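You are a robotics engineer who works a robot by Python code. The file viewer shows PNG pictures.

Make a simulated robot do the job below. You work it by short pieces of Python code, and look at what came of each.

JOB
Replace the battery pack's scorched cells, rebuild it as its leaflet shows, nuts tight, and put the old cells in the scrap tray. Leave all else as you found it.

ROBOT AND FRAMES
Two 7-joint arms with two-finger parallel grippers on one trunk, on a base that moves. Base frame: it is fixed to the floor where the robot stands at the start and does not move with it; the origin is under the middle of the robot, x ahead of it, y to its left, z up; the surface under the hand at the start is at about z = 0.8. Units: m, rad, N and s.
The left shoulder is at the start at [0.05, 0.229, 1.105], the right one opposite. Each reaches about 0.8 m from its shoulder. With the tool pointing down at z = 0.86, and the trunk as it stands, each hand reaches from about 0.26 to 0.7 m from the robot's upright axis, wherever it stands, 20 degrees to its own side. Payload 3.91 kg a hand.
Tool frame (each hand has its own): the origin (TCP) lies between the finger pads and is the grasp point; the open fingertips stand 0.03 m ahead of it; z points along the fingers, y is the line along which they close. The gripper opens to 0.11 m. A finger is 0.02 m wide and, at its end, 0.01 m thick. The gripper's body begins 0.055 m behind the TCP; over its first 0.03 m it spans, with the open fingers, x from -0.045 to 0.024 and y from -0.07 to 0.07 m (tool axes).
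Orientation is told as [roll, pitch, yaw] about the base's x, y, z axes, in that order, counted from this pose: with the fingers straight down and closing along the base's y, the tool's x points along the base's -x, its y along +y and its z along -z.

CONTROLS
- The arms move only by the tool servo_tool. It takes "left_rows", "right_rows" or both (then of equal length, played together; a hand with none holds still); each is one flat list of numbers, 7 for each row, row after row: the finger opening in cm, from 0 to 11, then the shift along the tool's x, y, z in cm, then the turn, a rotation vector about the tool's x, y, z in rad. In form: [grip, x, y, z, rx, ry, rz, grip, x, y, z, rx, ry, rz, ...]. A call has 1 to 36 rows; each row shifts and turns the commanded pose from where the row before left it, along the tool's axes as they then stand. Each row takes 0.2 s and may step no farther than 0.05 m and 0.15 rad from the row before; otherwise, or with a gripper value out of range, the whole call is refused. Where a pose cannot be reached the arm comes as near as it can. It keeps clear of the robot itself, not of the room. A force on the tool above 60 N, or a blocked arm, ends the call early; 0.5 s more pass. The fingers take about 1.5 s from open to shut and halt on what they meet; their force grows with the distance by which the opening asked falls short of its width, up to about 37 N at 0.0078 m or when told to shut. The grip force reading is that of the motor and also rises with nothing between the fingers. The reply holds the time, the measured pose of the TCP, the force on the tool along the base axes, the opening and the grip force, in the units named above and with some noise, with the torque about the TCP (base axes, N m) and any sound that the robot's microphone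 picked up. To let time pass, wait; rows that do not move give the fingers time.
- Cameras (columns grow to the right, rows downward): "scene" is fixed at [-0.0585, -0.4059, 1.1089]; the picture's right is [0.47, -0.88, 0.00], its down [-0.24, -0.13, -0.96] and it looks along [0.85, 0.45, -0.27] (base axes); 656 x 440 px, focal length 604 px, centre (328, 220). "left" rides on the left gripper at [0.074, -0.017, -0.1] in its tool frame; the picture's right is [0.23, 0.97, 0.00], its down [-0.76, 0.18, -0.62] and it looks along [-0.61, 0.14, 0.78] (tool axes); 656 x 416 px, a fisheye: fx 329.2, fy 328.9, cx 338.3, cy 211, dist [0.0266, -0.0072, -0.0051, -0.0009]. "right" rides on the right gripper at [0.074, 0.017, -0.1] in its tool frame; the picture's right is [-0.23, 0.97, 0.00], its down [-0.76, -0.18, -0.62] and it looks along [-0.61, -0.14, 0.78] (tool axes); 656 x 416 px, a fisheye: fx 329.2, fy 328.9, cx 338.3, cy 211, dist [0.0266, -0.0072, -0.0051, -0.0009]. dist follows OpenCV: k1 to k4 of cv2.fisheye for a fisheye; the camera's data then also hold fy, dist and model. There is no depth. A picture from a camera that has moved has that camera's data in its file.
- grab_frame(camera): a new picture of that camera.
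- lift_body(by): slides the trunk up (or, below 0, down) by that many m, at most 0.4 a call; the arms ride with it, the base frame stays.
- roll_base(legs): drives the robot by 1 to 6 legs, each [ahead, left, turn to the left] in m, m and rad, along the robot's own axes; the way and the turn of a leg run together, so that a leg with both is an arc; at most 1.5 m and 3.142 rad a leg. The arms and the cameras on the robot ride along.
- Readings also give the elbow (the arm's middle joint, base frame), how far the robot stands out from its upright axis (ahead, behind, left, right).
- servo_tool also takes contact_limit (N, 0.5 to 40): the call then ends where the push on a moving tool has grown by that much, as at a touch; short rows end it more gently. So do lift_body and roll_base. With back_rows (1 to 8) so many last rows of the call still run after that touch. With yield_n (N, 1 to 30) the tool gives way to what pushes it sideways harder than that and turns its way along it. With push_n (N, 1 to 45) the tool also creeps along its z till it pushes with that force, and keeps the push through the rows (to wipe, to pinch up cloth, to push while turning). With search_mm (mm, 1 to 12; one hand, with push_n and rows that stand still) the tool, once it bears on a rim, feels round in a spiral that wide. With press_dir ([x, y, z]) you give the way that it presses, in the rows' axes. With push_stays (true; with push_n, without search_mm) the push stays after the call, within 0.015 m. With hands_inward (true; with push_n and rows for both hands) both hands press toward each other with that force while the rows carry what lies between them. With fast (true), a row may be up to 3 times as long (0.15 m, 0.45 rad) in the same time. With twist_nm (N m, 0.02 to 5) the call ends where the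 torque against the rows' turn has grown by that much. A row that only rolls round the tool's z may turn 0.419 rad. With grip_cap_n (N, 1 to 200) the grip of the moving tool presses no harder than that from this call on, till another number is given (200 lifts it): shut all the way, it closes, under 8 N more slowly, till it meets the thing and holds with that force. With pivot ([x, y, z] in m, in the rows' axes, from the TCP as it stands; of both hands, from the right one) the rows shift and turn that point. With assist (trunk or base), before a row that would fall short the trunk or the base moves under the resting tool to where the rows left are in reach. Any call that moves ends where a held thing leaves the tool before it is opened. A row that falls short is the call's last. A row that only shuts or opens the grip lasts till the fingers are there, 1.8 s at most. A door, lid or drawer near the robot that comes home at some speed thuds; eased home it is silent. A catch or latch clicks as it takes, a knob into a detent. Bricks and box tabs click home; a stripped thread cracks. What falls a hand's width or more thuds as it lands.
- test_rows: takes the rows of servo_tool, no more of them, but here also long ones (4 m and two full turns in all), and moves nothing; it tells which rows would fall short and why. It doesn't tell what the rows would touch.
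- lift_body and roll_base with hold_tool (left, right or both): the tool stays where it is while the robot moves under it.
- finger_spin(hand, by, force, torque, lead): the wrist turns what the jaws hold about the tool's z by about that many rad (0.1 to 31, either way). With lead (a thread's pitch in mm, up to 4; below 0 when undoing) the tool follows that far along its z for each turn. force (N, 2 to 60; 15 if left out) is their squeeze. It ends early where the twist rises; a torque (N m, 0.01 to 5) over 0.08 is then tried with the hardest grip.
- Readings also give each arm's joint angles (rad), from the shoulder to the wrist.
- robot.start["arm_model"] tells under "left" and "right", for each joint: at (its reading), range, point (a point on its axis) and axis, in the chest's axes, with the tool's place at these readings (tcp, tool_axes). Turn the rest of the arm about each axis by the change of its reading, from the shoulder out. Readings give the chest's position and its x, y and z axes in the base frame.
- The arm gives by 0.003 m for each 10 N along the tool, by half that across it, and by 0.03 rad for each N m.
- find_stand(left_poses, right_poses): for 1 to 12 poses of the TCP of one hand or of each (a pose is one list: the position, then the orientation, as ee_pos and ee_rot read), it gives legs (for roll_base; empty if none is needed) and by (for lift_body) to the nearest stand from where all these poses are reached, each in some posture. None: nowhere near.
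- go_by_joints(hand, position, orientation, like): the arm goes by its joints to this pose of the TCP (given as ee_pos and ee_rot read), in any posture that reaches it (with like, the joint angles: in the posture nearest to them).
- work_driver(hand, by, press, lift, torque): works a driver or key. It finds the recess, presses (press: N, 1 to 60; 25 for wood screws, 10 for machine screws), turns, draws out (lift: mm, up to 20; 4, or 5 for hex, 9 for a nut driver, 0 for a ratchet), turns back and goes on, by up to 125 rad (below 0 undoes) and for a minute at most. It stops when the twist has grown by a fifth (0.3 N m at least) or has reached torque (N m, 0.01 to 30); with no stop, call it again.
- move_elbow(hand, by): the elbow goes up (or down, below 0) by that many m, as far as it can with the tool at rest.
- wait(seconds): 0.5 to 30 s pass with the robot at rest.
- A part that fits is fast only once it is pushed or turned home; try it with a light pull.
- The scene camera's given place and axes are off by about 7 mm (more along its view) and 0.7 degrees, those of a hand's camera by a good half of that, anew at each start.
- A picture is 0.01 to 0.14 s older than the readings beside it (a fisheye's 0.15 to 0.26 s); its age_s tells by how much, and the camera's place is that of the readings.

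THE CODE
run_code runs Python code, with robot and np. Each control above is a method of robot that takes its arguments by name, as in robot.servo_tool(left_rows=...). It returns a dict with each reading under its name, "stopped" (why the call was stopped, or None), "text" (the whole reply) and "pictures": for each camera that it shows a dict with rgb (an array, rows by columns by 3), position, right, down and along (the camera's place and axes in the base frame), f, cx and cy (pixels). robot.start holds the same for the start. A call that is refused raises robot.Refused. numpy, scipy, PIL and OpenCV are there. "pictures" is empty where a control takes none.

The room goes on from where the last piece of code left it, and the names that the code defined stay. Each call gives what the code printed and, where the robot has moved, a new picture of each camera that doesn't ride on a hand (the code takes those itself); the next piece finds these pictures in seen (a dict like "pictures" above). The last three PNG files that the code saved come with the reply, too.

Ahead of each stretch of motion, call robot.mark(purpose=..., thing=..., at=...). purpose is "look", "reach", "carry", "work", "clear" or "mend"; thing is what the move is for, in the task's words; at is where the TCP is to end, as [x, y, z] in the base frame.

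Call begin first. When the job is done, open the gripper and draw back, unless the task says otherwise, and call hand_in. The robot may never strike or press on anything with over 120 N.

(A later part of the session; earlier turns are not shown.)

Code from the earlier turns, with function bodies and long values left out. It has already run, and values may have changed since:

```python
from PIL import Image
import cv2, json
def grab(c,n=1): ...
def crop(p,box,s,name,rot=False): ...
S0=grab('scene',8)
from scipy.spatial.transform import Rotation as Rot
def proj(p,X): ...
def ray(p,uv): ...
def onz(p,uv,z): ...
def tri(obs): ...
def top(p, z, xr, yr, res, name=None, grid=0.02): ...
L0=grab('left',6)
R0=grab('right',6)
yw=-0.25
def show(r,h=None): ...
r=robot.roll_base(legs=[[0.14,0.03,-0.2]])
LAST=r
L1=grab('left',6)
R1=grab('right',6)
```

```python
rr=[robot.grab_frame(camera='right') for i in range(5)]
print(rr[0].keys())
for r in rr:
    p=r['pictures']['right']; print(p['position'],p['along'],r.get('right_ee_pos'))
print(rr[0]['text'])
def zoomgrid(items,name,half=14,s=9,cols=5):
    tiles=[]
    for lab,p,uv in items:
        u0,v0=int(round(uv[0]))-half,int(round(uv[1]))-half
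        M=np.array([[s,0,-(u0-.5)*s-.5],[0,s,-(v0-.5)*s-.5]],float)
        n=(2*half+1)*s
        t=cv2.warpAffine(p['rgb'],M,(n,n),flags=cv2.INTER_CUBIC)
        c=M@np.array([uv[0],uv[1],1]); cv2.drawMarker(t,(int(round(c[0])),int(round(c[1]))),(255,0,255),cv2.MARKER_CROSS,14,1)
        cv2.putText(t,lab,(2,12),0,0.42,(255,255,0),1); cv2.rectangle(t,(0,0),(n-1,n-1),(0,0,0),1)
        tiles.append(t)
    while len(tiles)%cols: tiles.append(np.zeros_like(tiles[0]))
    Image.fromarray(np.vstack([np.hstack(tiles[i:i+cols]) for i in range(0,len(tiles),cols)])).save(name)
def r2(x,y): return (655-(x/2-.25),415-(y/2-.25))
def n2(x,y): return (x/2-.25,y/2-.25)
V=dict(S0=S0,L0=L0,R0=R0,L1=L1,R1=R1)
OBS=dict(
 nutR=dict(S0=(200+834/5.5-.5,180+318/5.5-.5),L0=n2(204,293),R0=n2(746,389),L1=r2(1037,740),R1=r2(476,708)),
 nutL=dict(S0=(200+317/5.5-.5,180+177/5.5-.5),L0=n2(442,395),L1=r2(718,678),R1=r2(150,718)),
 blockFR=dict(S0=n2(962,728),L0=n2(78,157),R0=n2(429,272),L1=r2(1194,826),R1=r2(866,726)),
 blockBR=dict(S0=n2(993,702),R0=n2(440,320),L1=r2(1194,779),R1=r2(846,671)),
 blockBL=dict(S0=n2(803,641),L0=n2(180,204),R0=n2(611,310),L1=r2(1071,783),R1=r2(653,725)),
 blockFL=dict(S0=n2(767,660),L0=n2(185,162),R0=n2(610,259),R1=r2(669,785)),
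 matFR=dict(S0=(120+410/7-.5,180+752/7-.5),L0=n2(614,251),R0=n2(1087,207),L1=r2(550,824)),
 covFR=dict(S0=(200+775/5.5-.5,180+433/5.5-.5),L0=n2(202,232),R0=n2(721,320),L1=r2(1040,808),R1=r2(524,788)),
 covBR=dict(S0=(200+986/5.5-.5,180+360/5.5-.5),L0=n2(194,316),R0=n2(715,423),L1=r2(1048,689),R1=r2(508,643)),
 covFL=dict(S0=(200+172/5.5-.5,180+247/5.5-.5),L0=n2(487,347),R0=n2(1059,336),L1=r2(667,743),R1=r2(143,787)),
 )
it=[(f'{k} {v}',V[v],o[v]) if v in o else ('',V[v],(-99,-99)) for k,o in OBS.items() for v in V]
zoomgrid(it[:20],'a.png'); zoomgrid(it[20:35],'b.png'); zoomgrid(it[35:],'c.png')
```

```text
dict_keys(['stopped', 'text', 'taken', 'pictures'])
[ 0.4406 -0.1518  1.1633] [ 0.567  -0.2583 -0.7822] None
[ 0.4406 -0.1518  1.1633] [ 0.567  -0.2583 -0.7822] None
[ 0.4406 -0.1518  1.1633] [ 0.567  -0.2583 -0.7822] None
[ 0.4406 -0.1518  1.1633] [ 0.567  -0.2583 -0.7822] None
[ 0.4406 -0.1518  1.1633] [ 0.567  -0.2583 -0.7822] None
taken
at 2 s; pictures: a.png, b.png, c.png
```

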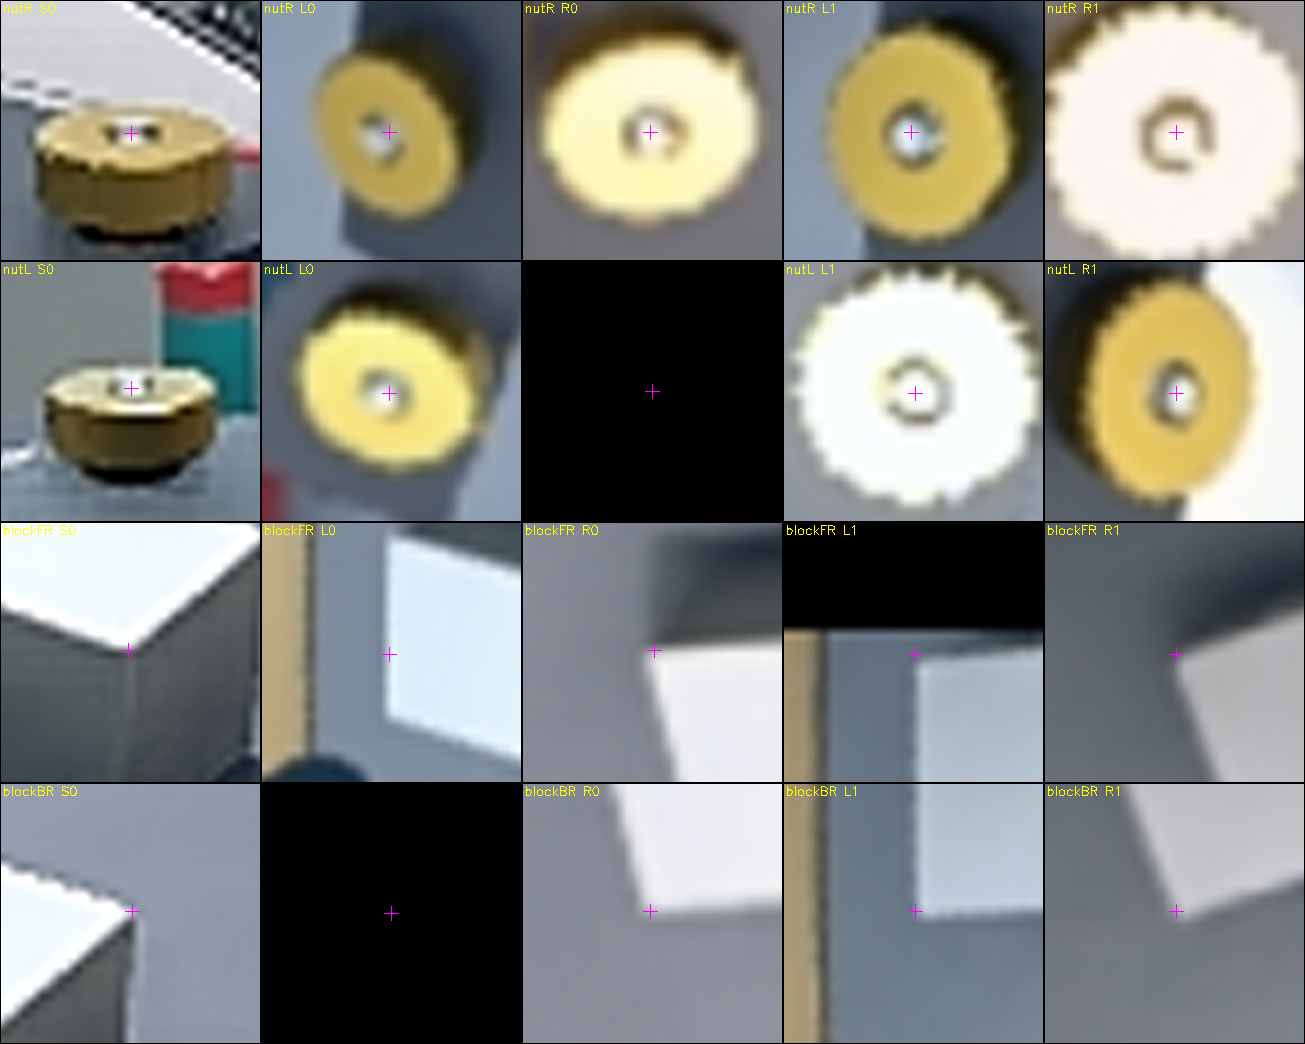

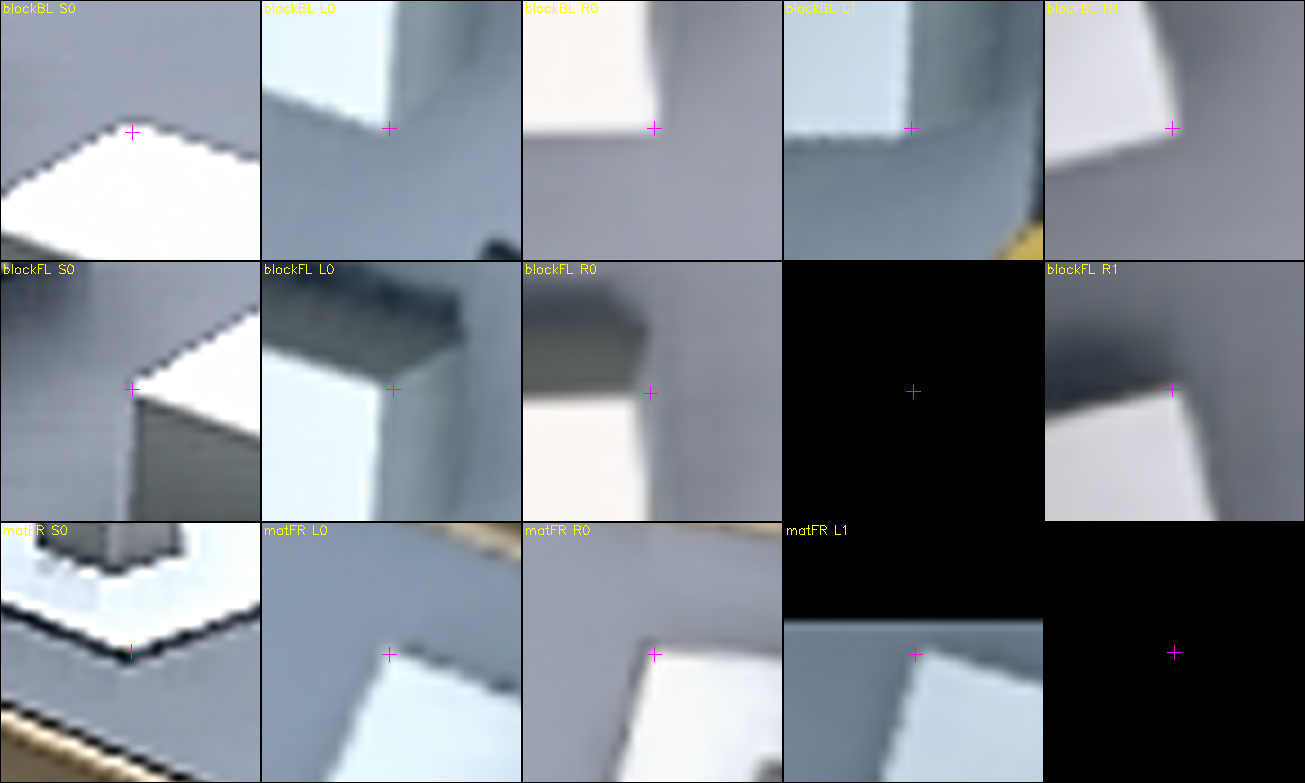

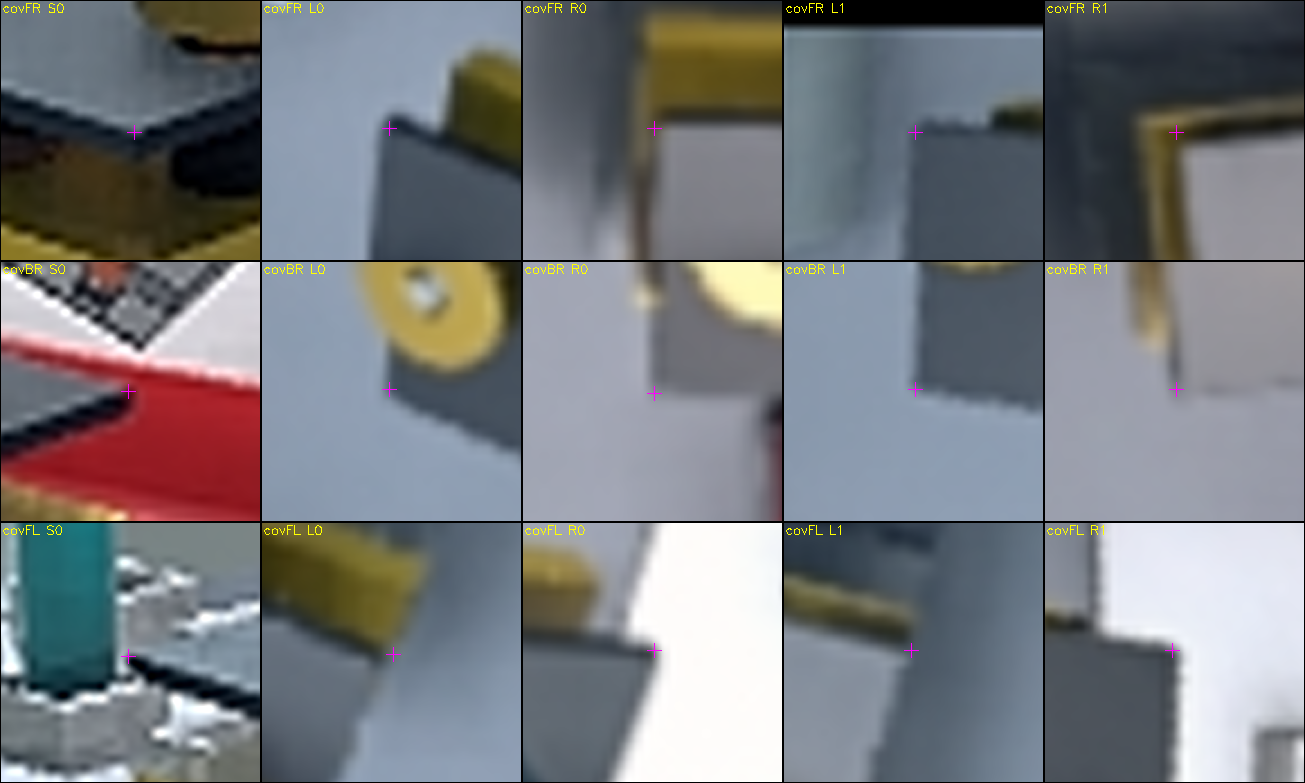

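```python
from scipy.optimize import least_squares
cor={('nutR','S0'):(2,0),('nutR','L0'):(-10,5),('nutR','R0'):(2,3),('nutR','L1'):(1,4),('nutR','R1'):(0,1),
('nutL','S0'):(0,-2),('nutL','L0'):(-5,0),('nutL','L1'):(0,-2),('nutL','R1'):(2,1),
('blockFR','S0'):(4,3),('blockFR','L0'):(-2,-119),('blockFR','R0'):(-10,-2),('blockFR','L1'):(2,6),('blockFR','R1'):(-2,3),
('blockBR','S0'):(5,0),('blockBR','R0'):(-4,3),('blockBR','L1'):(1,7),('blockBR','R1'):(3,11),
('blockBL','S0'):(0,-12),('blockBL','L0'):(0,7),('blockBL','R0'):(2,5),('blockBL','L1'):(-1,9),('blockBL','R1'):(8,5),
('blockFL','S0'):(-4,0),('blockFL','L0'):(-10,-3),('blockFL','R0'):(-15,3),('blockFL','R1'):(9,-4),
('matFR','S0'):(0,4),('matFR','L0'):(2,-6),('matFR','R0'):(-5,-6),('matFR','L1'):(4,-5),
('covFR','S0'):(3,4),('covFR','L0'):(-3,2),('covFR','R0'):(6,-4),('covFR','L1'):(2,-2),('covFR','R1'):(7,14),
('covBR','S0'):(4,-4),('covBR','L0'):(-4,6),('covBR','R0'):(-1,1),('covBR','L1'):(0,2),('covBR','R1'):(6,6),
('covFL','S0'):(-2,-5),('covFL','L0'):(-10,8),('covFL','R0'):(5,4),('covFL','L1'):(0,0),('covFL','R1'):(5,2)}
for (k,v),d in cor.items(): OBS[k][v]=(OBS[k][v][0]+d[0]/9,OBS[k][v][1]+d[1]/9)
CAMOF={'S':'scene','L':'left','R':'right'}
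MNT={c:np.zeros(6) for c in CAMOF.values()}
def fix(p,m):
    B=np.stack([p['right'],p['down'],p['along']],1)
    U,_,Wt=np.linalg.svd(B); B=U@Wt
    q=dict(p); q['position']=p['position']+B@m[:3]; B2=B@Rot.from_rotvec(m[3:]).as_matrix()
    q['right'],q['down'],q['along']=B2.T
    return q
# SIFT matches on plane-rectified pictures
def sift_pair(a,b,z,xr,yr,res,tol):
    out=[]
    ims=[cv2.cvtColor(top(V[k],z,xr,yr,res,grid=0),cv2.COLOR_RGB2GRAY) for k in (a,b)]
    s=cv2.SIFT_create(contrastThreshold=0.015)
    (k1,d1),(k2,d2)=[s.detectAndCompute(i,None) for i in ims]
    if d1 is None or d2 is None: return out
    for m,n in cv2.BFMatcher().knnMatch(d1,d2,k=2):
        p1,p2=np.array(k1[m.queryIdx].pt),np.array(k2[m.trainIdx].pt)
        if m.distance<0.8*n.distance and np.linalg.norm(p1-p2)*res<tol:
            out.append({k:proj(V[k],[xr[1]-q[1]*res,yr[1]-q[0]*res,z]) for k,q in((a,p1),(b,p2))})
    return out
EX=[]
for args in [('L0','R0',0,(0.2,1.2),(-0.8,1.2),0.002,0.04),('L0','L1',0,(0.2,1.4),(0.3,1.4),0.002,0.04),('L0','R0',0.8,(0.4,0.8),(-0.4,0.35),0.0007,0.018),('L0','L1',0.8,(0.4,0.8),(-0.4,0.35),0.0007,0.012),('R0','R1',0.8,(0.25,0.8),(-0.7,0.35),0.0007,0.012),('L1','R1',0.8,(0.4,0.9),(-0.4,0.35),0.0007,0.018),('L1','R0',0.8,(0.4,0.9),(-0.4,0.35),0.0007,0.018)]:
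    e=sift_pair(*args); print(args[:3],len(e)); EX+=e
def ba(OBS,EX,iters=2,prior_view=(0.0003,0.0007)):
    obs=list(OBS.values())+EX; names=list(OBS); vs=sorted({v for o in obs for v in o}); cams=['scene','left','right']
    def tr(o,W): return tri([(W[v],np.array(uv)) for v,uv in o.items()])
    def mk(x): return {v:fix(V[v],x[6*cams.index(CAMOF[v[0]]):][:6]+x[18+6*i:][:6]) for i,v in enumerate(vs)}
    rays={}
    loc=[{v:ray(dict(V[v],right=np.array([1,0,0.]),down=np.array([0,1,0.]),along=np.array([0,0,1.])),uv) for v,uv in o.items()} for o in obs]
    n=len(obs)
    def pts(W):
        A=np.zeros((n,3,3)); b=np.zeros((n,3))
        for v in vs:
            I,D=idx[v],dirs[v]; d=D@np.stack([W[v]['right'],W[v]['down'],W[v]['along']])
            M=np.eye(3)-d[:,:,None]*d[:,None,:]; w=wt[v][:,None,None]
            A[I]+=M*w; b[I]+=(M*w)@W[v]['position']
        return np.linalg.solve(A,b[...,None])[...,0]
    idx={v:np.array([i for i,o in enumerate(obs) if v in o]) for v in vs}
    dirs={v:np.array([loc[i][v] for i in idx[v]]) for v in vs}; uvs={v:np.array([obs[i][v] for i in idx[v]]) for v in vs}
    wt={v:np.ones(len(idx[v])) for v in vs}
    X=pts({v:V[v] for v in vs})
    wt={v:(V[v]['f']/np.linalg.norm(X[idx[v]]-V[v]['position'],axis=1))**2/1e6 for v in vs}
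    sig=np.r_[[.005,.005,.008],[.009]*3,([.003]*3+[.005]*3)*2,([prior_view[0]]*3+[prior_view[1]]*3)*len(vs)]
    def res(x):
        W=mk(x); X=pts(W)
        e=np.concatenate([(proj(W[v],X[idx[v]])-uvs[v]).ravel()/0.4 for v in vs])
        e=np.sign(e)*np.sqrt(4*np.log1p(e*e/4))
        return np.r_[e,x/sig]
    x0=np.zeros(len(sig)); x0[:18]=np.concatenate([MNT[c] for c in cams])
    s=least_squares(res,x0,x_scale=sig)
    W=mk(s.x); X=pts(W); C=np.linalg.inv(s.jac.T@s.jac)
    for i,c in enumerate(cams):
        MNT[c]=s.x[6*i:6*i+6]; print(c,np.round(MNT[c]*1e3,1),'+-',np.round(np.sqrt(np.diag(C))[6*i:6*i+6]*1e3,1))
    for i,k in enumerate(names): print(k,np.round(X[i],4),{v:np.round(proj(W[v],X[i])-obs[i][v],1).tolist() for v in obs[i]})
    return W,dict(zip(names,X))
W,PT=ba(OBS,[]); W,PT=ba(OBS,EX)
```

```text
('L0', 'R0', 0) 28
('L0', 'L1', 0) 53
('L0', 'R0', 0.8) 29
('L0', 'L1', 0.8) 13
('R0', 'R1', 0.8) 23
('L1', 'R1', 0.8) 26
('L1', 'R0', 0.8) 7
scene [ -4.6   5.6   1.  -11.1  -9.5   0.1] +- [3.  3.4 2.9 4.8 4.3 4. ]
left [-1.4 -0.6  0.4 -1.2 -2.1  2.5] +- [2.4 2.2 2.1 3.4 3.3 2.8]
right [ 0.8 -0.3 -3.7  3.9 -2.1  2.7] +- [1.9 1.9 2.  3.3 3.2 2.9]
nutR [ 0.5181 -0.1147  0.8952] {'S0': [0.2, -0.1], 'L0': [0.0, 0.3], 'R0': [-0.1, -0.2], 'L1': [0.1, -0.1], 'R1': [0.1, -0.0]}
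nutL [0.561  0.0443 0.8944] {'S0': [-0.0, -0.2], 'L0': [0.1, -0.0], 'L1': [0.1, 0.0], 'R1': [-0.2, -0.0]}
blockFR [ 0.4416 -0.2864  0.8204] {'S0': [-0.3, 0.1], 'L0': [0.2, 0.1], 'R0': [-0.0, 0.3], 'L1': [0.1, 0.1], 'R1': [-0.4, 0.0]}
blockBR [ 0.4749 -0.293   0.8202] {'S0': [0.1, -0.2], 'R0': [-0.0, -0.1], 'L1': [0.4, 0.1], 'R1': [-0.2, -0.1]}
blockBL [ 0.4967 -0.1857  0.8198] {'S0': [0.0, 0.1], 'L0': [-0.2, -0.2], 'R0': [0.2, -0.2], 'L1': [-0.3, -0.0], 'R1': [0.3, 0.3]}
blockFL [ 0.4634 -0.1788  0.8201] {'S0': [0.0, 0.1], 'L0': [-0.4, 0.1], 'R0': [0.1, -0.2], 'R1': [0.1, 0.1]}
matFR [0.4947 0.1291 0.7953] {'S0': [-0.2, -0.1], 'L0': [-0.1, -0.3], 'R0': [-0.2, 0.3], 'L1': [0.2, 0.1]}
covFR [ 0.4832 -0.1193  0.8814] {'S0': [0.1, 0.1], 'L0': [-0.3, -0.3], 'R0': [0.0, 0.1], 'L1': [0.1, -0.1], 'R1': [0.2, 0.1]}
covBR [ 0.546  -0.1363  0.882 ] {'S0': [-0.1, -0.2], 'L0': [0.3, 0.4], 'R0': [-0.3, -0.2], 'L1': [0.0, -0.3], 'R1': [-0.0, 0.2]}
covFL [0.5328 0.0664 0.8807] {'S0': [0.1, 0.6], 'L0': [-0.0, 0.2], 'R0': [0.2, 0.1], 'L1': [-0.4, 0.2], 'R1': [0.4, -0.5]}
scene [ -4.8   5.3   0.6 -12.7  -9.8   2.1] +- [2.9 3.4 2.8 4.7 4.2 3.9]
left [-1.6  0.7 -0.1  3.5  0.3  4. ] +- [2.3 2.1 2.  2.3 2.9 2.6]
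right [ 0.7 -3.  -4.1 -1.1 -2.8  5.9] +- [1.8 1.8 1.9 1.9 2.9 2.7]
nutR [ 0.5174 -0.1145  0.8945] {'S0': [0.2, -0.1], 'L0': [0.1, 0.2], 'R0': [0.0, -0.0], 'L1': [0.2, -0.2], 'R1': [-0.1, -0.0]}
nutL [0.5608 0.0447 0.8936] {'S0': [0.0, -0.1], 'L0': [0.3, 0.0], 'L1': [-0.2, 0.2], 'R1': [-0.2, -0.3]}
blockFR [ 0.4407 -0.2861  0.8197] {'S0': [-0.4, 0.1], 'L0': [0.3, 0.0], 'R0': [0.0, 0.5], 'L1': [0.3, 0.2], 'R1': [-0.8, -0.1]}
blockBR [ 0.474  -0.2927  0.8194] {'S0': [0.1, -0.2], 'R0': [0.1, 0.1], 'L1': [0.5, 0.1], 'R1': [-0.5, -0.2]}
blockBL [ 0.4959 -0.1854  0.8191] {'S0': [0.0, 0.1], 'L0': [-0.2, -0.1], 'R0': [0.3, -0.2], 'L1': [-0.2, 0.2], 'R1': [0.0, 0.0]}
blockFL [ 0.4628 -0.1785  0.8193] {'S0': [0.1, 0.1], 'L0': [-0.2, 0.3], 'R0': [0.2, -0.1], 'R1': [-0.1, -0.1]}
matFR [0.4939 0.1298 0.7947] {'S0': [-0.3, -0.1], 'L0': [-0.1, -0.1], 'R0': [0.1, -0.4], 'L1': [-0.3, 0.5]}
covFR [ 0.4825 -0.1191  0.8808] {'S0': [0.0, 0.1], 'L0': [-0.3, -0.4], 'R0': [0.1, 0.3], 'L1': [0.2, -0.0], 'R1': [0.0, -0.0]}
covBR [ 0.5454 -0.1362  0.8812] {'S0': [-0.0, -0.2], 'L0': [0.3, 0.4], 'R0': [-0.1, -0.2], 'L1': [0.0, -0.3], 'R1': [-0.2, 0.1]}
covFL [0.5325 0.0669 0.8799] {'S0': [0.2, 0.7], 'L0': [0.2, 0.3], 'R0': [0.3, -0.0], 'L1': [-0.8, 0.5], 'R1': [0.5, -0.8]}
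at 2 s; pictures: none, as the robot has not moved
```

```python
R_0=np.diag([-1.,1,-1])
def Rm(rot): return Rot.from_euler('xyz',rot).as_matrix()@R_0
def pose(r,h): return np.array(r[h+'_ee_pos'],float),Rm(r[h+'_ee_rot'])
NOM={}
for h,ps in (('left',[(L0,robot.start),(L1,LAST)]),('right',[(R0,robot.start),(R1,LAST)])):
    for p,r in ps:
        t,R=pose(r,h); B=np.stack([p['right'],p['down'],p['along']],1)
        print(h,np.round(R.T@(p['position']-t),4),np.round((R.T@B).T,4).tolist())
def overlay(p,curves,box,s,name=None,rot=False,col=(255,0,255)):
    M=np.array([[s,0,-(box[0]-.5)*s-.5],[0,s,-(box[1]-.5)*s-.5]],float)
    t=cv2.warpAffine(p['rgb'],M,(int((box[2]-box[0])*s),int((box[3]-box[1])*s)),flags=cv2.INTER_CUBIC)
    for c in curves:
        uv=proj(p,np.atleast_2d(c))@M[:,:2].T+M[:,2]
        if len(uv)==1: cv2.drawMarker(t,tuple(int(round(a)) for a in uv[0]),col,cv2.MARKER_CROSS,12,1)
        else: cv2.polylines(t,[np.round(uv*16).astype(np.int32)],False,col,1,cv2.LINE_AA,4)
    if rot: t=t[::-1,::-1].copy()
    if name: Image.fromarray(t).save(name)
    return t
def seg(a,b,n=12): return np.linspace(np.array(a,float),np.array(b,float),n)
def fingers(op):
    cs=[]
    for sg in (1,-1):
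        y=sg*op/2; y2=sg*(op/2+0.01)
        cs+= [seg([.01,y,-.04],[.01,y,.03]),seg([-.01,y,-.04],[-.01,y,.03]),seg([.01,y,.03],[-.01,y,.03]),seg([.01,y,.03],[.01,y2,.03]),seg([.01,y2,.03],[.01,y2,.01])]
    return cs
def gam(p,g=0.55):
    q=dict(p); q['rgb']=(255*(p['rgb']/255.)**g).astype(np.uint8); return q
t,R=pose(LAST,'right'); cs=[c@R.T+t for c in fingers(0.11)]
a=overlay(gam(fix(R1,MNT['right'])),cs,(150,165,260,295),6); b=overlay(gam(fix(R1,MNT['right'])),cs,(435,115,545,245),6); Image.fromarray(np.hstack([a,b])).save('a.png')
t,R=pose(LAST,'left'); cs=[c@R.T+t for c in fingers(0.11)]
a=overlay(gam(fix(L1,MNT['left'])),cs,(125,105,235,235),6); b=overlay(gam(fix(L1,MNT['left'])),cs,(435,155,545,285),6); Image.fromarray(np.hstack([a,b])).save('b.png')
```

```text
left [ 0.0731 -0.017  -0.0998] [[0.2268, 0.9739, 0.0018], [-0.7617, 0.1787, -0.6228], [-0.6069, 0.1399, 0.7823]]
left [ 0.0732 -0.0187 -0.1001] [[0.2293, 0.9734, 0.0033], [-0.7615, 0.1815, -0.6223], [-0.6063, 0.1401, 0.7827]]
right [ 0.0736  0.0183 -0.1003] [[-0.226, 0.9741, -0.0005], [-0.7617, -0.177, -0.6233], [-0.6072, -0.1405, 0.782]]
right [ 0.0735  0.0186 -0.0998] [[-0.2263, 0.9741, 0.0018], [-0.7623, -0.1758, -0.6229], [-0.6064, -0.1422, 0.7824]]
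at 2 s; pictures: a.png, b.png
```

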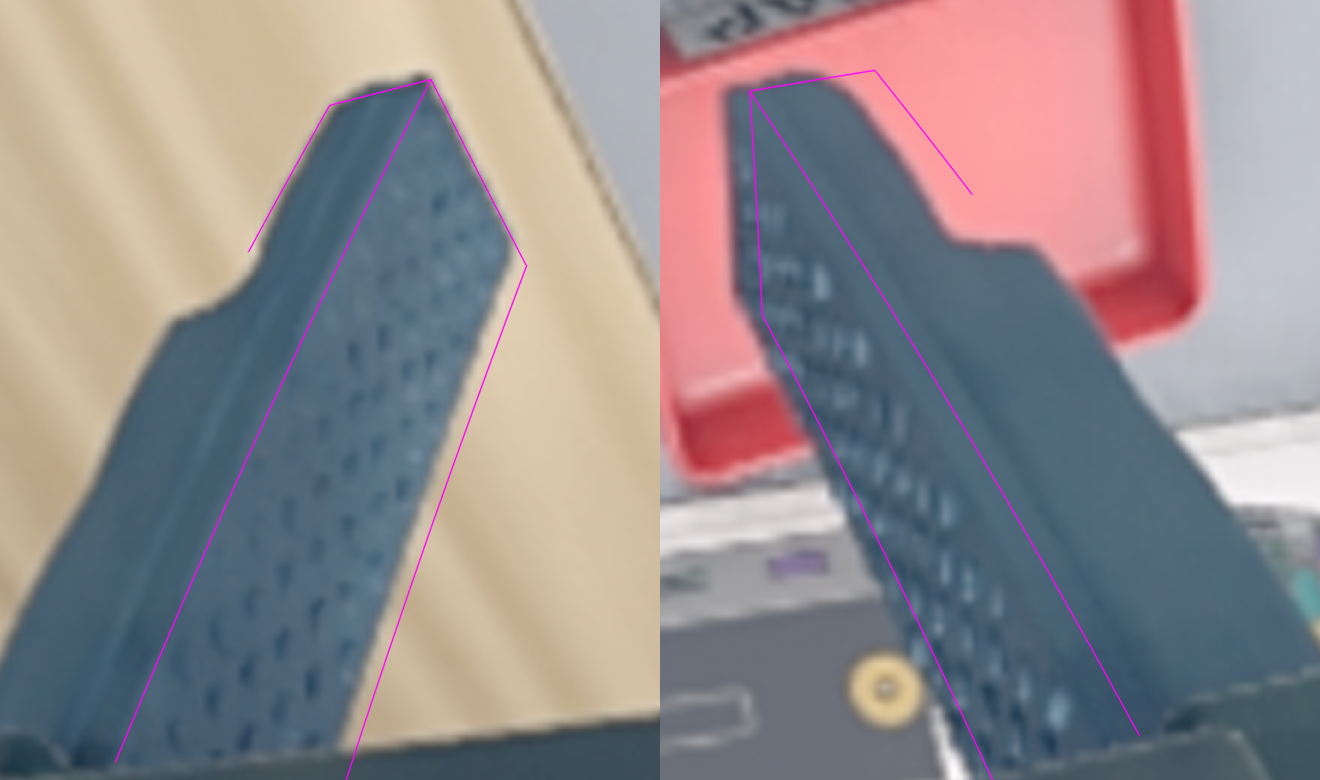

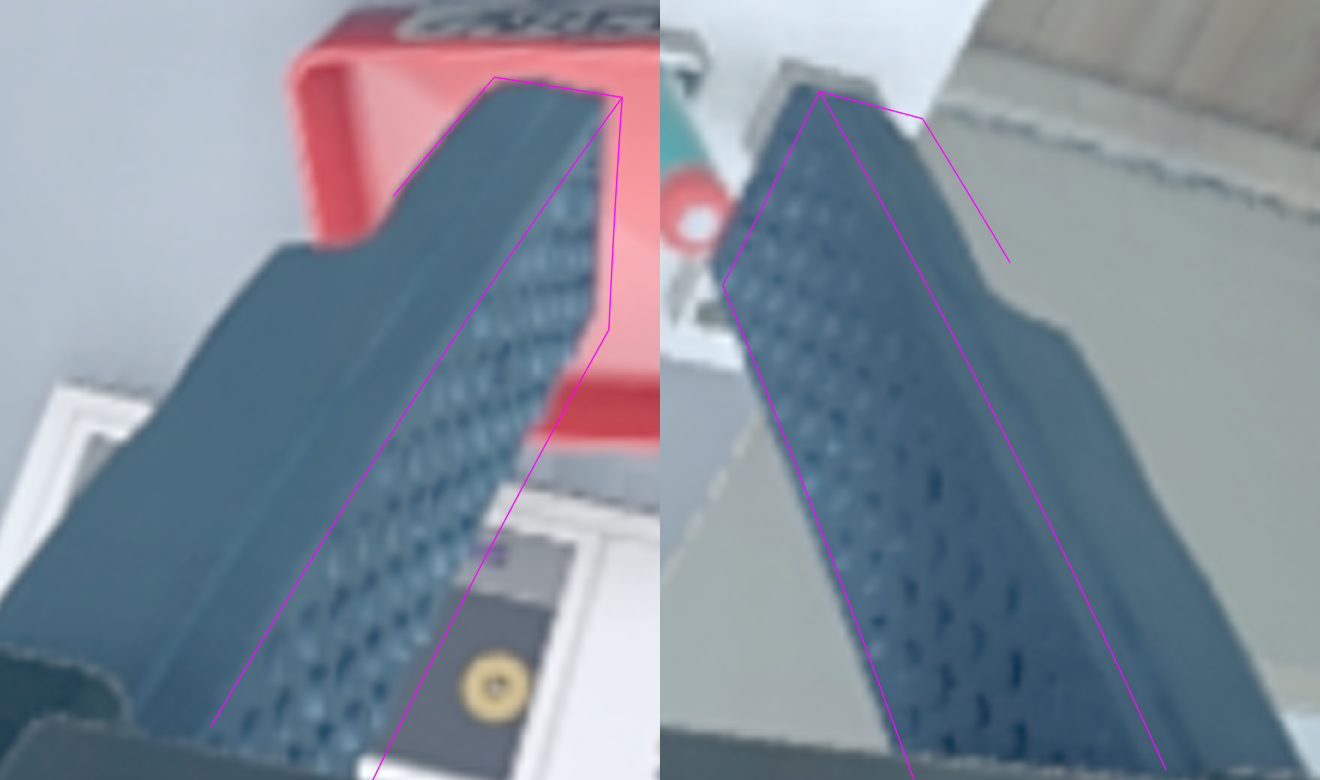

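```python
def nominal(h):
    s=1 if h=='right' else -1
    al=np.array([-0.6069,-s*0.1412,0.7822]); rt=np.array([-s*0.2267,0.974,0]); al/=np.linalg.norm(al); rt-=al*(al@rt); rt/=np.linalg.norm(rt)
    return np.array([0.0735,s*0.0175,-0.1]),np.stack([rt,np.cross(al,rt),al],1)
def toolcam(h,p):
    t,B=nominal(h); return dict(p,position=t,right=B[:,0],down=B[:,1],along=B[:,2])
def tcp_of(p,h):
    t,B=nominal(h); Bw=np.stack([p['right'],p['down'],p['along']],1); U,_,Wt=np.linalg.svd(Bw); R=(U@Wt)@B.T
    return p['position']-R@t,R
scr={'right':[r2(1021,195),r2(900,200),r2(477,253),r2(293,291)],'left':[r2(1008,313),r2(809,272),r2(350,215),r2(226,210)]}
zoomgrid([(h,gam(dict(right=R1,left=L1)[h],0.45),uv) for h in scr for uv in scr[h]],'a.png',half=16,s=9,cols=4)
for p,h in ((L0,'left'),(L1,'left'),(R0,'right'),(R1,'right')):
    t,R=tcp_of(p,h); print(h,t.round(4),Rot.from_matrix(R@R_0.T).as_euler('xyz').round(4))
```

```text
left [0.3892 0.1498 1.0953] [-0.0008 -0.0011  0.0012]
left [0.5545 0.0851 1.0961] [-0.0024  0.0002 -0.1953]
right [ 0.398  -0.1231  1.0642] [ 0.0014 -0.0003 -0.0023]
right [ 0.5092 -0.1835  1.0633] [ 0.0012 -0.0003 -0.2005]
at 2 s; pictures: a.png
```

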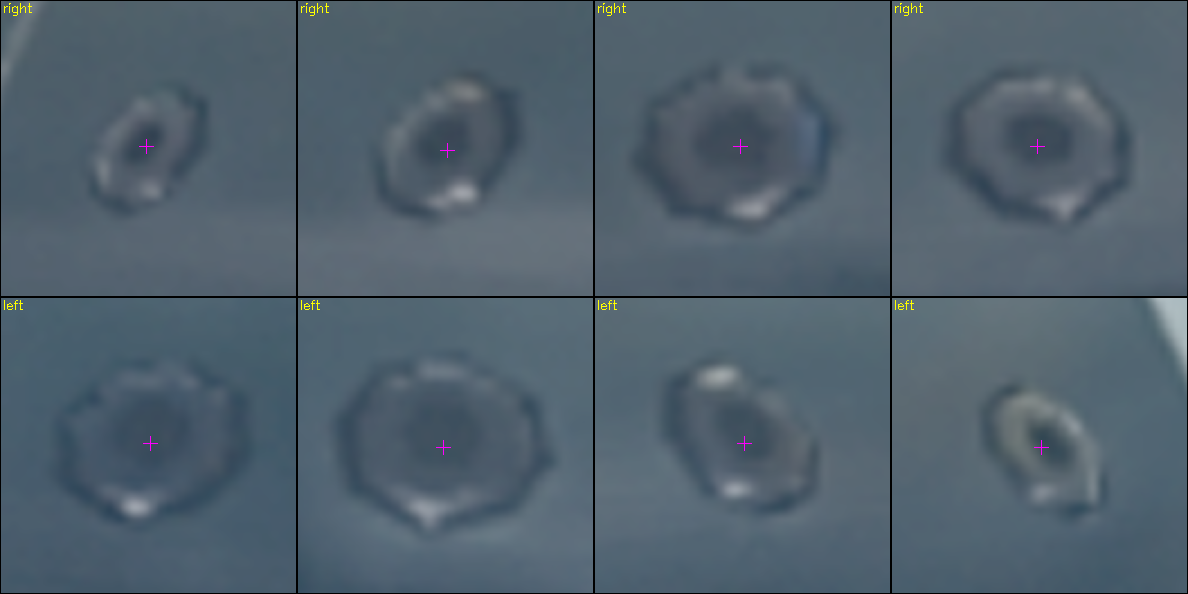

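```python
for h,ds in (('right',[(0,0),(0,-3),(-4,-2),(0,-2)]),('left',[(3,-4),(0,-6),(0,-4),(2,2)])):
    scr[h]=[(u+d[0]/9,v+d[1]/9) for (u,v),d in zip(scr[h],ds)]
pads={'right':[(221.08,176.6),(234.9,206.25),(445.25,129.25),(447.1,163.25)],'left':[(225.25,120.6),(223.6,155.9),(457.9,168.25),(443.1,198.75)]}
TP0=np.array([0.024,-0.067,0.05,0.028,0.0095,0.03,0.0,0.055]); TPS=np.array([0.002,0.01,0.02,0.02,0.001,0.0005,0.0002,0.0003]); TP=TP0.copy()
def toolres(mL,mR,tp):
    xs,zs,y1,y2,hw,zt,x0,yo=tp; e=[]
    for h,m,p in (('left',mL,L1),('right',mR,R1)):
        q=fix(toolcam(h,p),m)
        e.append((proj(q,[[xs,-y1,zs],[xs,-y2,zs],[xs,y2,zs],[xs,y1,zs]])-scr[h]).ravel()/0.6)
        e.append((proj(q,[[x0+hw,-yo,zt],[x0-hw,-yo,zt],[x0+hw,yo,zt],[x0-hw,yo,zt]])-pads[h]).ravel()/0.7)
    return np.concatenate(e)
def ba(OBS,EX,prior_view=(0.0004,0.001),verbose=True):
    global TP
    obs=list(OBS.values())+EX; names=list(OBS); vs=sorted({v for o in obs for v in o}); cams=['scene','left','right']
    def mk(x): return {v:fix(V[v],x[6*cams.index(CAMOF[v[0]]):][:6]+x[26+6*i:][:6]) for i,v in enumerate(vs)}
    loc=[{v:ray(dict(V[v],right=np.array([1,0,0.]),down=np.array([0,1,0.]),along=np.array([0,0,1.])),uv) for v,uv in o.items()} for o in obs]
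    n=len(obs)
    def pts(W):
        A=np.zeros((n,3,3)); b=np.zeros((n,3))
        for v in vs:
            I,D=idx[v],dirs[v]; d=D@np.stack([W[v]['right'],W[v]['down'],W[v]['along']])
            M=np.eye(3)-d[:,:,None]*d[:,None,:]; w=wt[v][:,None,None]
            A[I]+=M*w; b[I]+=(M*w)@W[v]['position']
        return np.linalg.solve(A,b[...,None])[...,0]
    idx={v:np.array([i for i,o in enumerate(obs) if v in o]) for v in vs}
    dirs={v:np.array([loc[i][v] for i in idx[v]]) for v in vs}; uvs={v:np.array([obs[i][v] for i in idx[v]]) for v in vs}
    wt={v:np.ones(len(idx[v])) for v in vs}
    X=pts({v:V[v] for v in vs})
    wt={v:(V[v]['f']/np.linalg.norm(X[idx[v]]-V[v]['position'],axis=1))**2/1e6 for v in vs}
    sig=np.r_[[.005,.005,.008],[.009]*3,([.003]*3+[.005]*3)*2,TPS,np.concatenate([([prior_view[0]]*3+[prior_view[1]]*3) if v[0]!='S' else [1e-5]*6 for v in vs])]
    mu=np.zeros(len(sig)); mu[18:26]=TP0
    def res(x):
        W=mk(x); X=pts(W)
        e=np.concatenate([((proj(W[v],X[idx[v]])-uvs[v])/np.where(idx[v]<len(names),0.35,0.6)[:,None]).ravel() for v in vs]+[toolres(x[6:12],x[12:18],x[18:26])])
        e=np.sign(e)*np.sqrt(4*np.log1p(e*e/4))
        return np.r_[e,(x-mu)/sig]
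    x0=mu.copy(); x0[:18]=np.concatenate([MNT[c] for c in cams]); x0[18:26]=TP
    s=least_squares(res,x0,x_scale=sig,max_nfev=40)
    W=mk(s.x); X=pts(W); C=np.linalg.inv(s.jac.T@s.jac); TP=s.x[18:26]
    for i,c in enumerate(cams):
        MNT[c]=s.x[6*i:6*i+6]; print(c,np.round(MNT[c]*1e3,1),'+-',np.round(np.sqrt(np.diag(C))[6*i:6*i+6]*1e3,1))
    print('tool',TP.round(4),toolres(MNT['left'],MNT['right'],TP).round(1))
    if verbose:
      for i,k in enumerate(names): print(k,np.round(X[i],4),{v:np.round(proj(W[v],X[i])-obs[i][v],1).tolist() for v in obs[i]})
    return W,dict(zip(names,X))
q=toolcam('right',R1)
for uv in scr['right']:
    d=ray(q,uv); print(q['position']+d*(0.024-q['position'][0])/d[0])
s=least_squares(lambda tp:np.r_[toolres(MNT['left'],MNT['right'],tp),(tp-TP0)/TPS],TP0); TP=s.x
W,PT=ba(OBS,EX)
```

```text
[ 0.024      -0.04116812 -0.06347172]
[ 0.024      -0.02311392 -0.06347746]
[ 0.024       0.02068315 -0.06324536]
[ 0.024       0.03876622 -0.06314399]
scene [-6.   5.1  2.  -9.9 -9.8  1.8] +- [2.5 3.  2.5 4.2 3.6 2.9]
left [-2.   1.4 -0.   2.6  2.2  3.3] +- [0.2 0.5 0.9 2.2 1.5 1.1]
right [ 2.6 -2.1 -5.3 -1.5 -1.8  4.7] +- [0.3 0.5 0.9 2.3 1.6 1.2]
tool [ 0.0227 -0.0621  0.0445  0.0245  0.0092  0.03    0.      0.0548] [ 0.1  0.3 -0.3 -0.  -0.5 -0.5  0.5 -0.2  0.3  0.   0.   0.8 -0.2  0.4
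 -0.1 -0.3  0.3  0.3 -0.5 -0.1 -0.2  0.   0.   0.1 -0.5  0.1  0.6 -1.4
  0.6 -0.4  1.1  0.1]
nutR [ 0.5179 -0.1128  0.8965] {'S0': [0.1, -0.1], 'L0': [0.1, 0.3], 'R0': [-0.1, -0.1], 'L1': [0.2, -0.3], 'R1': [-0.1, 0.0]}
nutL [0.5606 0.0456 0.8961] {'S0': [0.0, -0.2], 'L0': [0.2, 0.2], 'L1': [-0.0, 0.0], 'R1': [-0.3, -0.2]}
blockFR [ 0.4418 -0.2843  0.8213] {'S0': [-0.3, 0.1], 'L0': [0.2, -0.1], 'R0': [0.1, 0.4], 'L1': [0.1, 0.1], 'R1': [-0.6, -0.0]}
blockBR [ 0.475  -0.2909  0.8211] {'S0': [0.1, -0.1], 'R0': [0.2, 0.0], 'L1': [0.3, 0.1], 'R1': [-0.3, -0.2]}
blockBL [ 0.4967 -0.1837  0.821 ] {'S0': [0.0, 0.1], 'L0': [-0.2, -0.1], 'R0': [0.3, -0.2], 'L1': [-0.3, 0.2], 'R1': [0.1, 0.1]}
blockFL [ 0.4635 -0.1768  0.8212] {'S0': [0.1, 0.1], 'L0': [-0.2, 0.2], 'R0': [0.2, -0.1], 'R1': [-0.0, -0.0]}
matFR [0.4941 0.1303 0.7975] {'S0': [-0.2, -0.2], 'L0': [-0.1, -0.1], 'R0': [-0.1, -0.3], 'L1': [-0.1, 0.3]}
covFR [ 0.4831 -0.1175  0.8827] {'S0': [-0.0, 0.1], 'L0': [-0.2, -0.4], 'R0': [-0.0, 0.3], 'L1': [0.3, -0.2], 'R1': [0.1, 0.1]}
covBR [ 0.5459 -0.1345  0.8832] {'S0': [-0.2, -0.1], 'L0': [0.3, 0.5], 'R0': [-0.2, -0.2], 'L1': [0.0, -0.3], 'R1': [-0.1, 0.2]}
covFL [0.5325 0.0677 0.8825] {'S0': [0.2, 0.6], 'L0': [0.1, 0.4], 'R0': [0.1, 0.1], 'L1': [-0.5, 0.3], 'R1': [0.4, -0.8]}
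at 2 s; pictures: none, as the robot has not moved
```

```python
from scipy.ndimage import map_coordinates, gaussian_filter1d
def circ(c,r,a0=0,a1=2*np.pi,n=48,e1=(1,0,0),e2=(0,1,0)):
    a=np.linspace(a0,a1,n); return np.array(c,float)+r*(np.cos(a)[:,None]*np.array(e1)+np.sin(a)[:,None]*np.array(e2))
def edgefit(model,x0,sig,ws=(4,2.5,1.5),minstr=3,verbose=True):
    # model(x)-> list of (picture, Nx3 points along a curve)
    x=np.array(x0,float); x0=np.array(x0,float); sig=np.array(sig,float)
    for w in ws:
        T=[]
        for p,c in model(x):
            uv=proj(p,c); tg=np.gradient(uv,axis=0); n=np.stack([tg[:,1],-tg[:,0]],1); n/=np.linalg.norm(n,axis=1)[:,None]+1e-9
            s=np.arange(-w-1,w+1.01,0.2); Q=uv[:,None]+n[:,None]*s[None,:,None]
            im=p.get('f32',p['rgb']).astype(np.float32)
            pr=np.stack([cv2.remap(im[...,k],Q[...,0].astype(np.float32),Q[...,1].astype(np.float32),cv2.INTER_CUBIC) for k in range(3)],-1)
            g=np.linalg.norm(gaussian_filter1d(pr,2.0,axis=1,order=1),axis=2)*5
            g[:,:5]=0; g[:,-5:]=0
            k=(g*np.exp(-0.5*(s/(1.3*w))**2)).argmax(1); st=g[np.arange(len(k)),k]
            ok=(st>minstr)&(k>5)&(k<len(s)-6)&(uv[:,0]>2)&(uv[:,1]>2)&(uv[:,0]<im.shape[1]-3)&(uv[:,1]<im.shape[0]-3)
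            T.append((uv+n*s[k][:,None],n,ok))
        def res(x):
            e=np.concatenate([(((proj(p,c)-t)*n).sum(1))[ok] for (p,c),(t,n,ok) in zip(model(x),T)])/0.5
            return np.r_[np.sign(e)*np.sqrt(np.log1p(e*e)),(x-x0)/sig]
        s_=least_squares(res,x,x_scale=sig); x=s_.x
    if verbose:
        print('fit',np.round(x,4),'med px',[round(float(np.median(np.abs((((proj(p,c)-t)*n).sum(1))[ok]))),2) if ok.any() else None for (p,c),(t,n,ok) in zip(model(x),T)])
    return x
def look(h,n=4):
    p=grab(h,n); return fix(p,MNT[h]),p
W={k:fix(V[k],MNT[CAMOF[k[0]]]) for k in V}
nr=edgefit(lambda x:[(W[v],circ(x[:3],x[3])) for v in ('L0','R0','L1','R1')],[0.5179,-0.1128,0.895,0.012],[.005]*4)
nl=edgefit(lambda x:[(W[v],circ(x[:3],x[3])) for v in ('L0','L1','R1')],[0.5606,0.0456,0.895,0.012],[.005]*4)
YAW=-np.arctan2(nl[0]-nr[0],nl[1]-nr[1]); C=(nl[:2]+nr[:2])/2; print(YAW,C,np.linalg.norm(nl[:2]-nr[:2]))
def PK(u,v,z): return np.array([C[0]+u*np.cos(YAW)-v*np.sin(YAW),C[1]+u*np.sin(YAW)+v*np.cos(YAW),z])
def unPK(X):
    d=np.array(X[:2])-C; return np.array([d[0]*np.cos(YAW)+d[1]*np.sin(YAW),-d[0]*np.sin(YAW)+d[1]*np.cos(YAW),X[2]])
def rect(u0,u1,v0,v1,z,f=None):
    f=f or PK
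    return [seg(f(u0,v0,z),f(u1,v0,z)),seg(f(u1,v0,z),f(u1,v1,z)),seg(f(u1,v1,z),f(u0,v1,z)),seg(f(u0,v1,z),f(u0,v0,z))]
cs=[circ(nr[:3],nr[3]),circ(nr[:3]-[0,0,0.009],nr[3])]+rect(-.0325,.0325,-.096,.096,0.8828)+rect(-.007,.007,-.032,.032,0.896)+rect(-.0325,.0325,-.096,.096,0.867)+rect(-.0325,.0325,-.096,.096,0.859)
overlay(W['S0'],cs,(210,200,400,345),6.8,'a.png')
overlay(gam(W['R1']),cs,(370,0,600,120),5.5,'b.png',True)
```

```text
fit [ 0.5183 -0.1126  0.8952  0.0121] med px [0.29, 0.11, 0.72, 0.28]
fit [0.5607 0.0456 0.895  0.012 ] med px [0.11, 0.51, 0.11]
-0.2617126459440331 [ 0.53946848 -0.03350175] 0.1637513769909269
at 2 s; pictures: a.png, b.png
```

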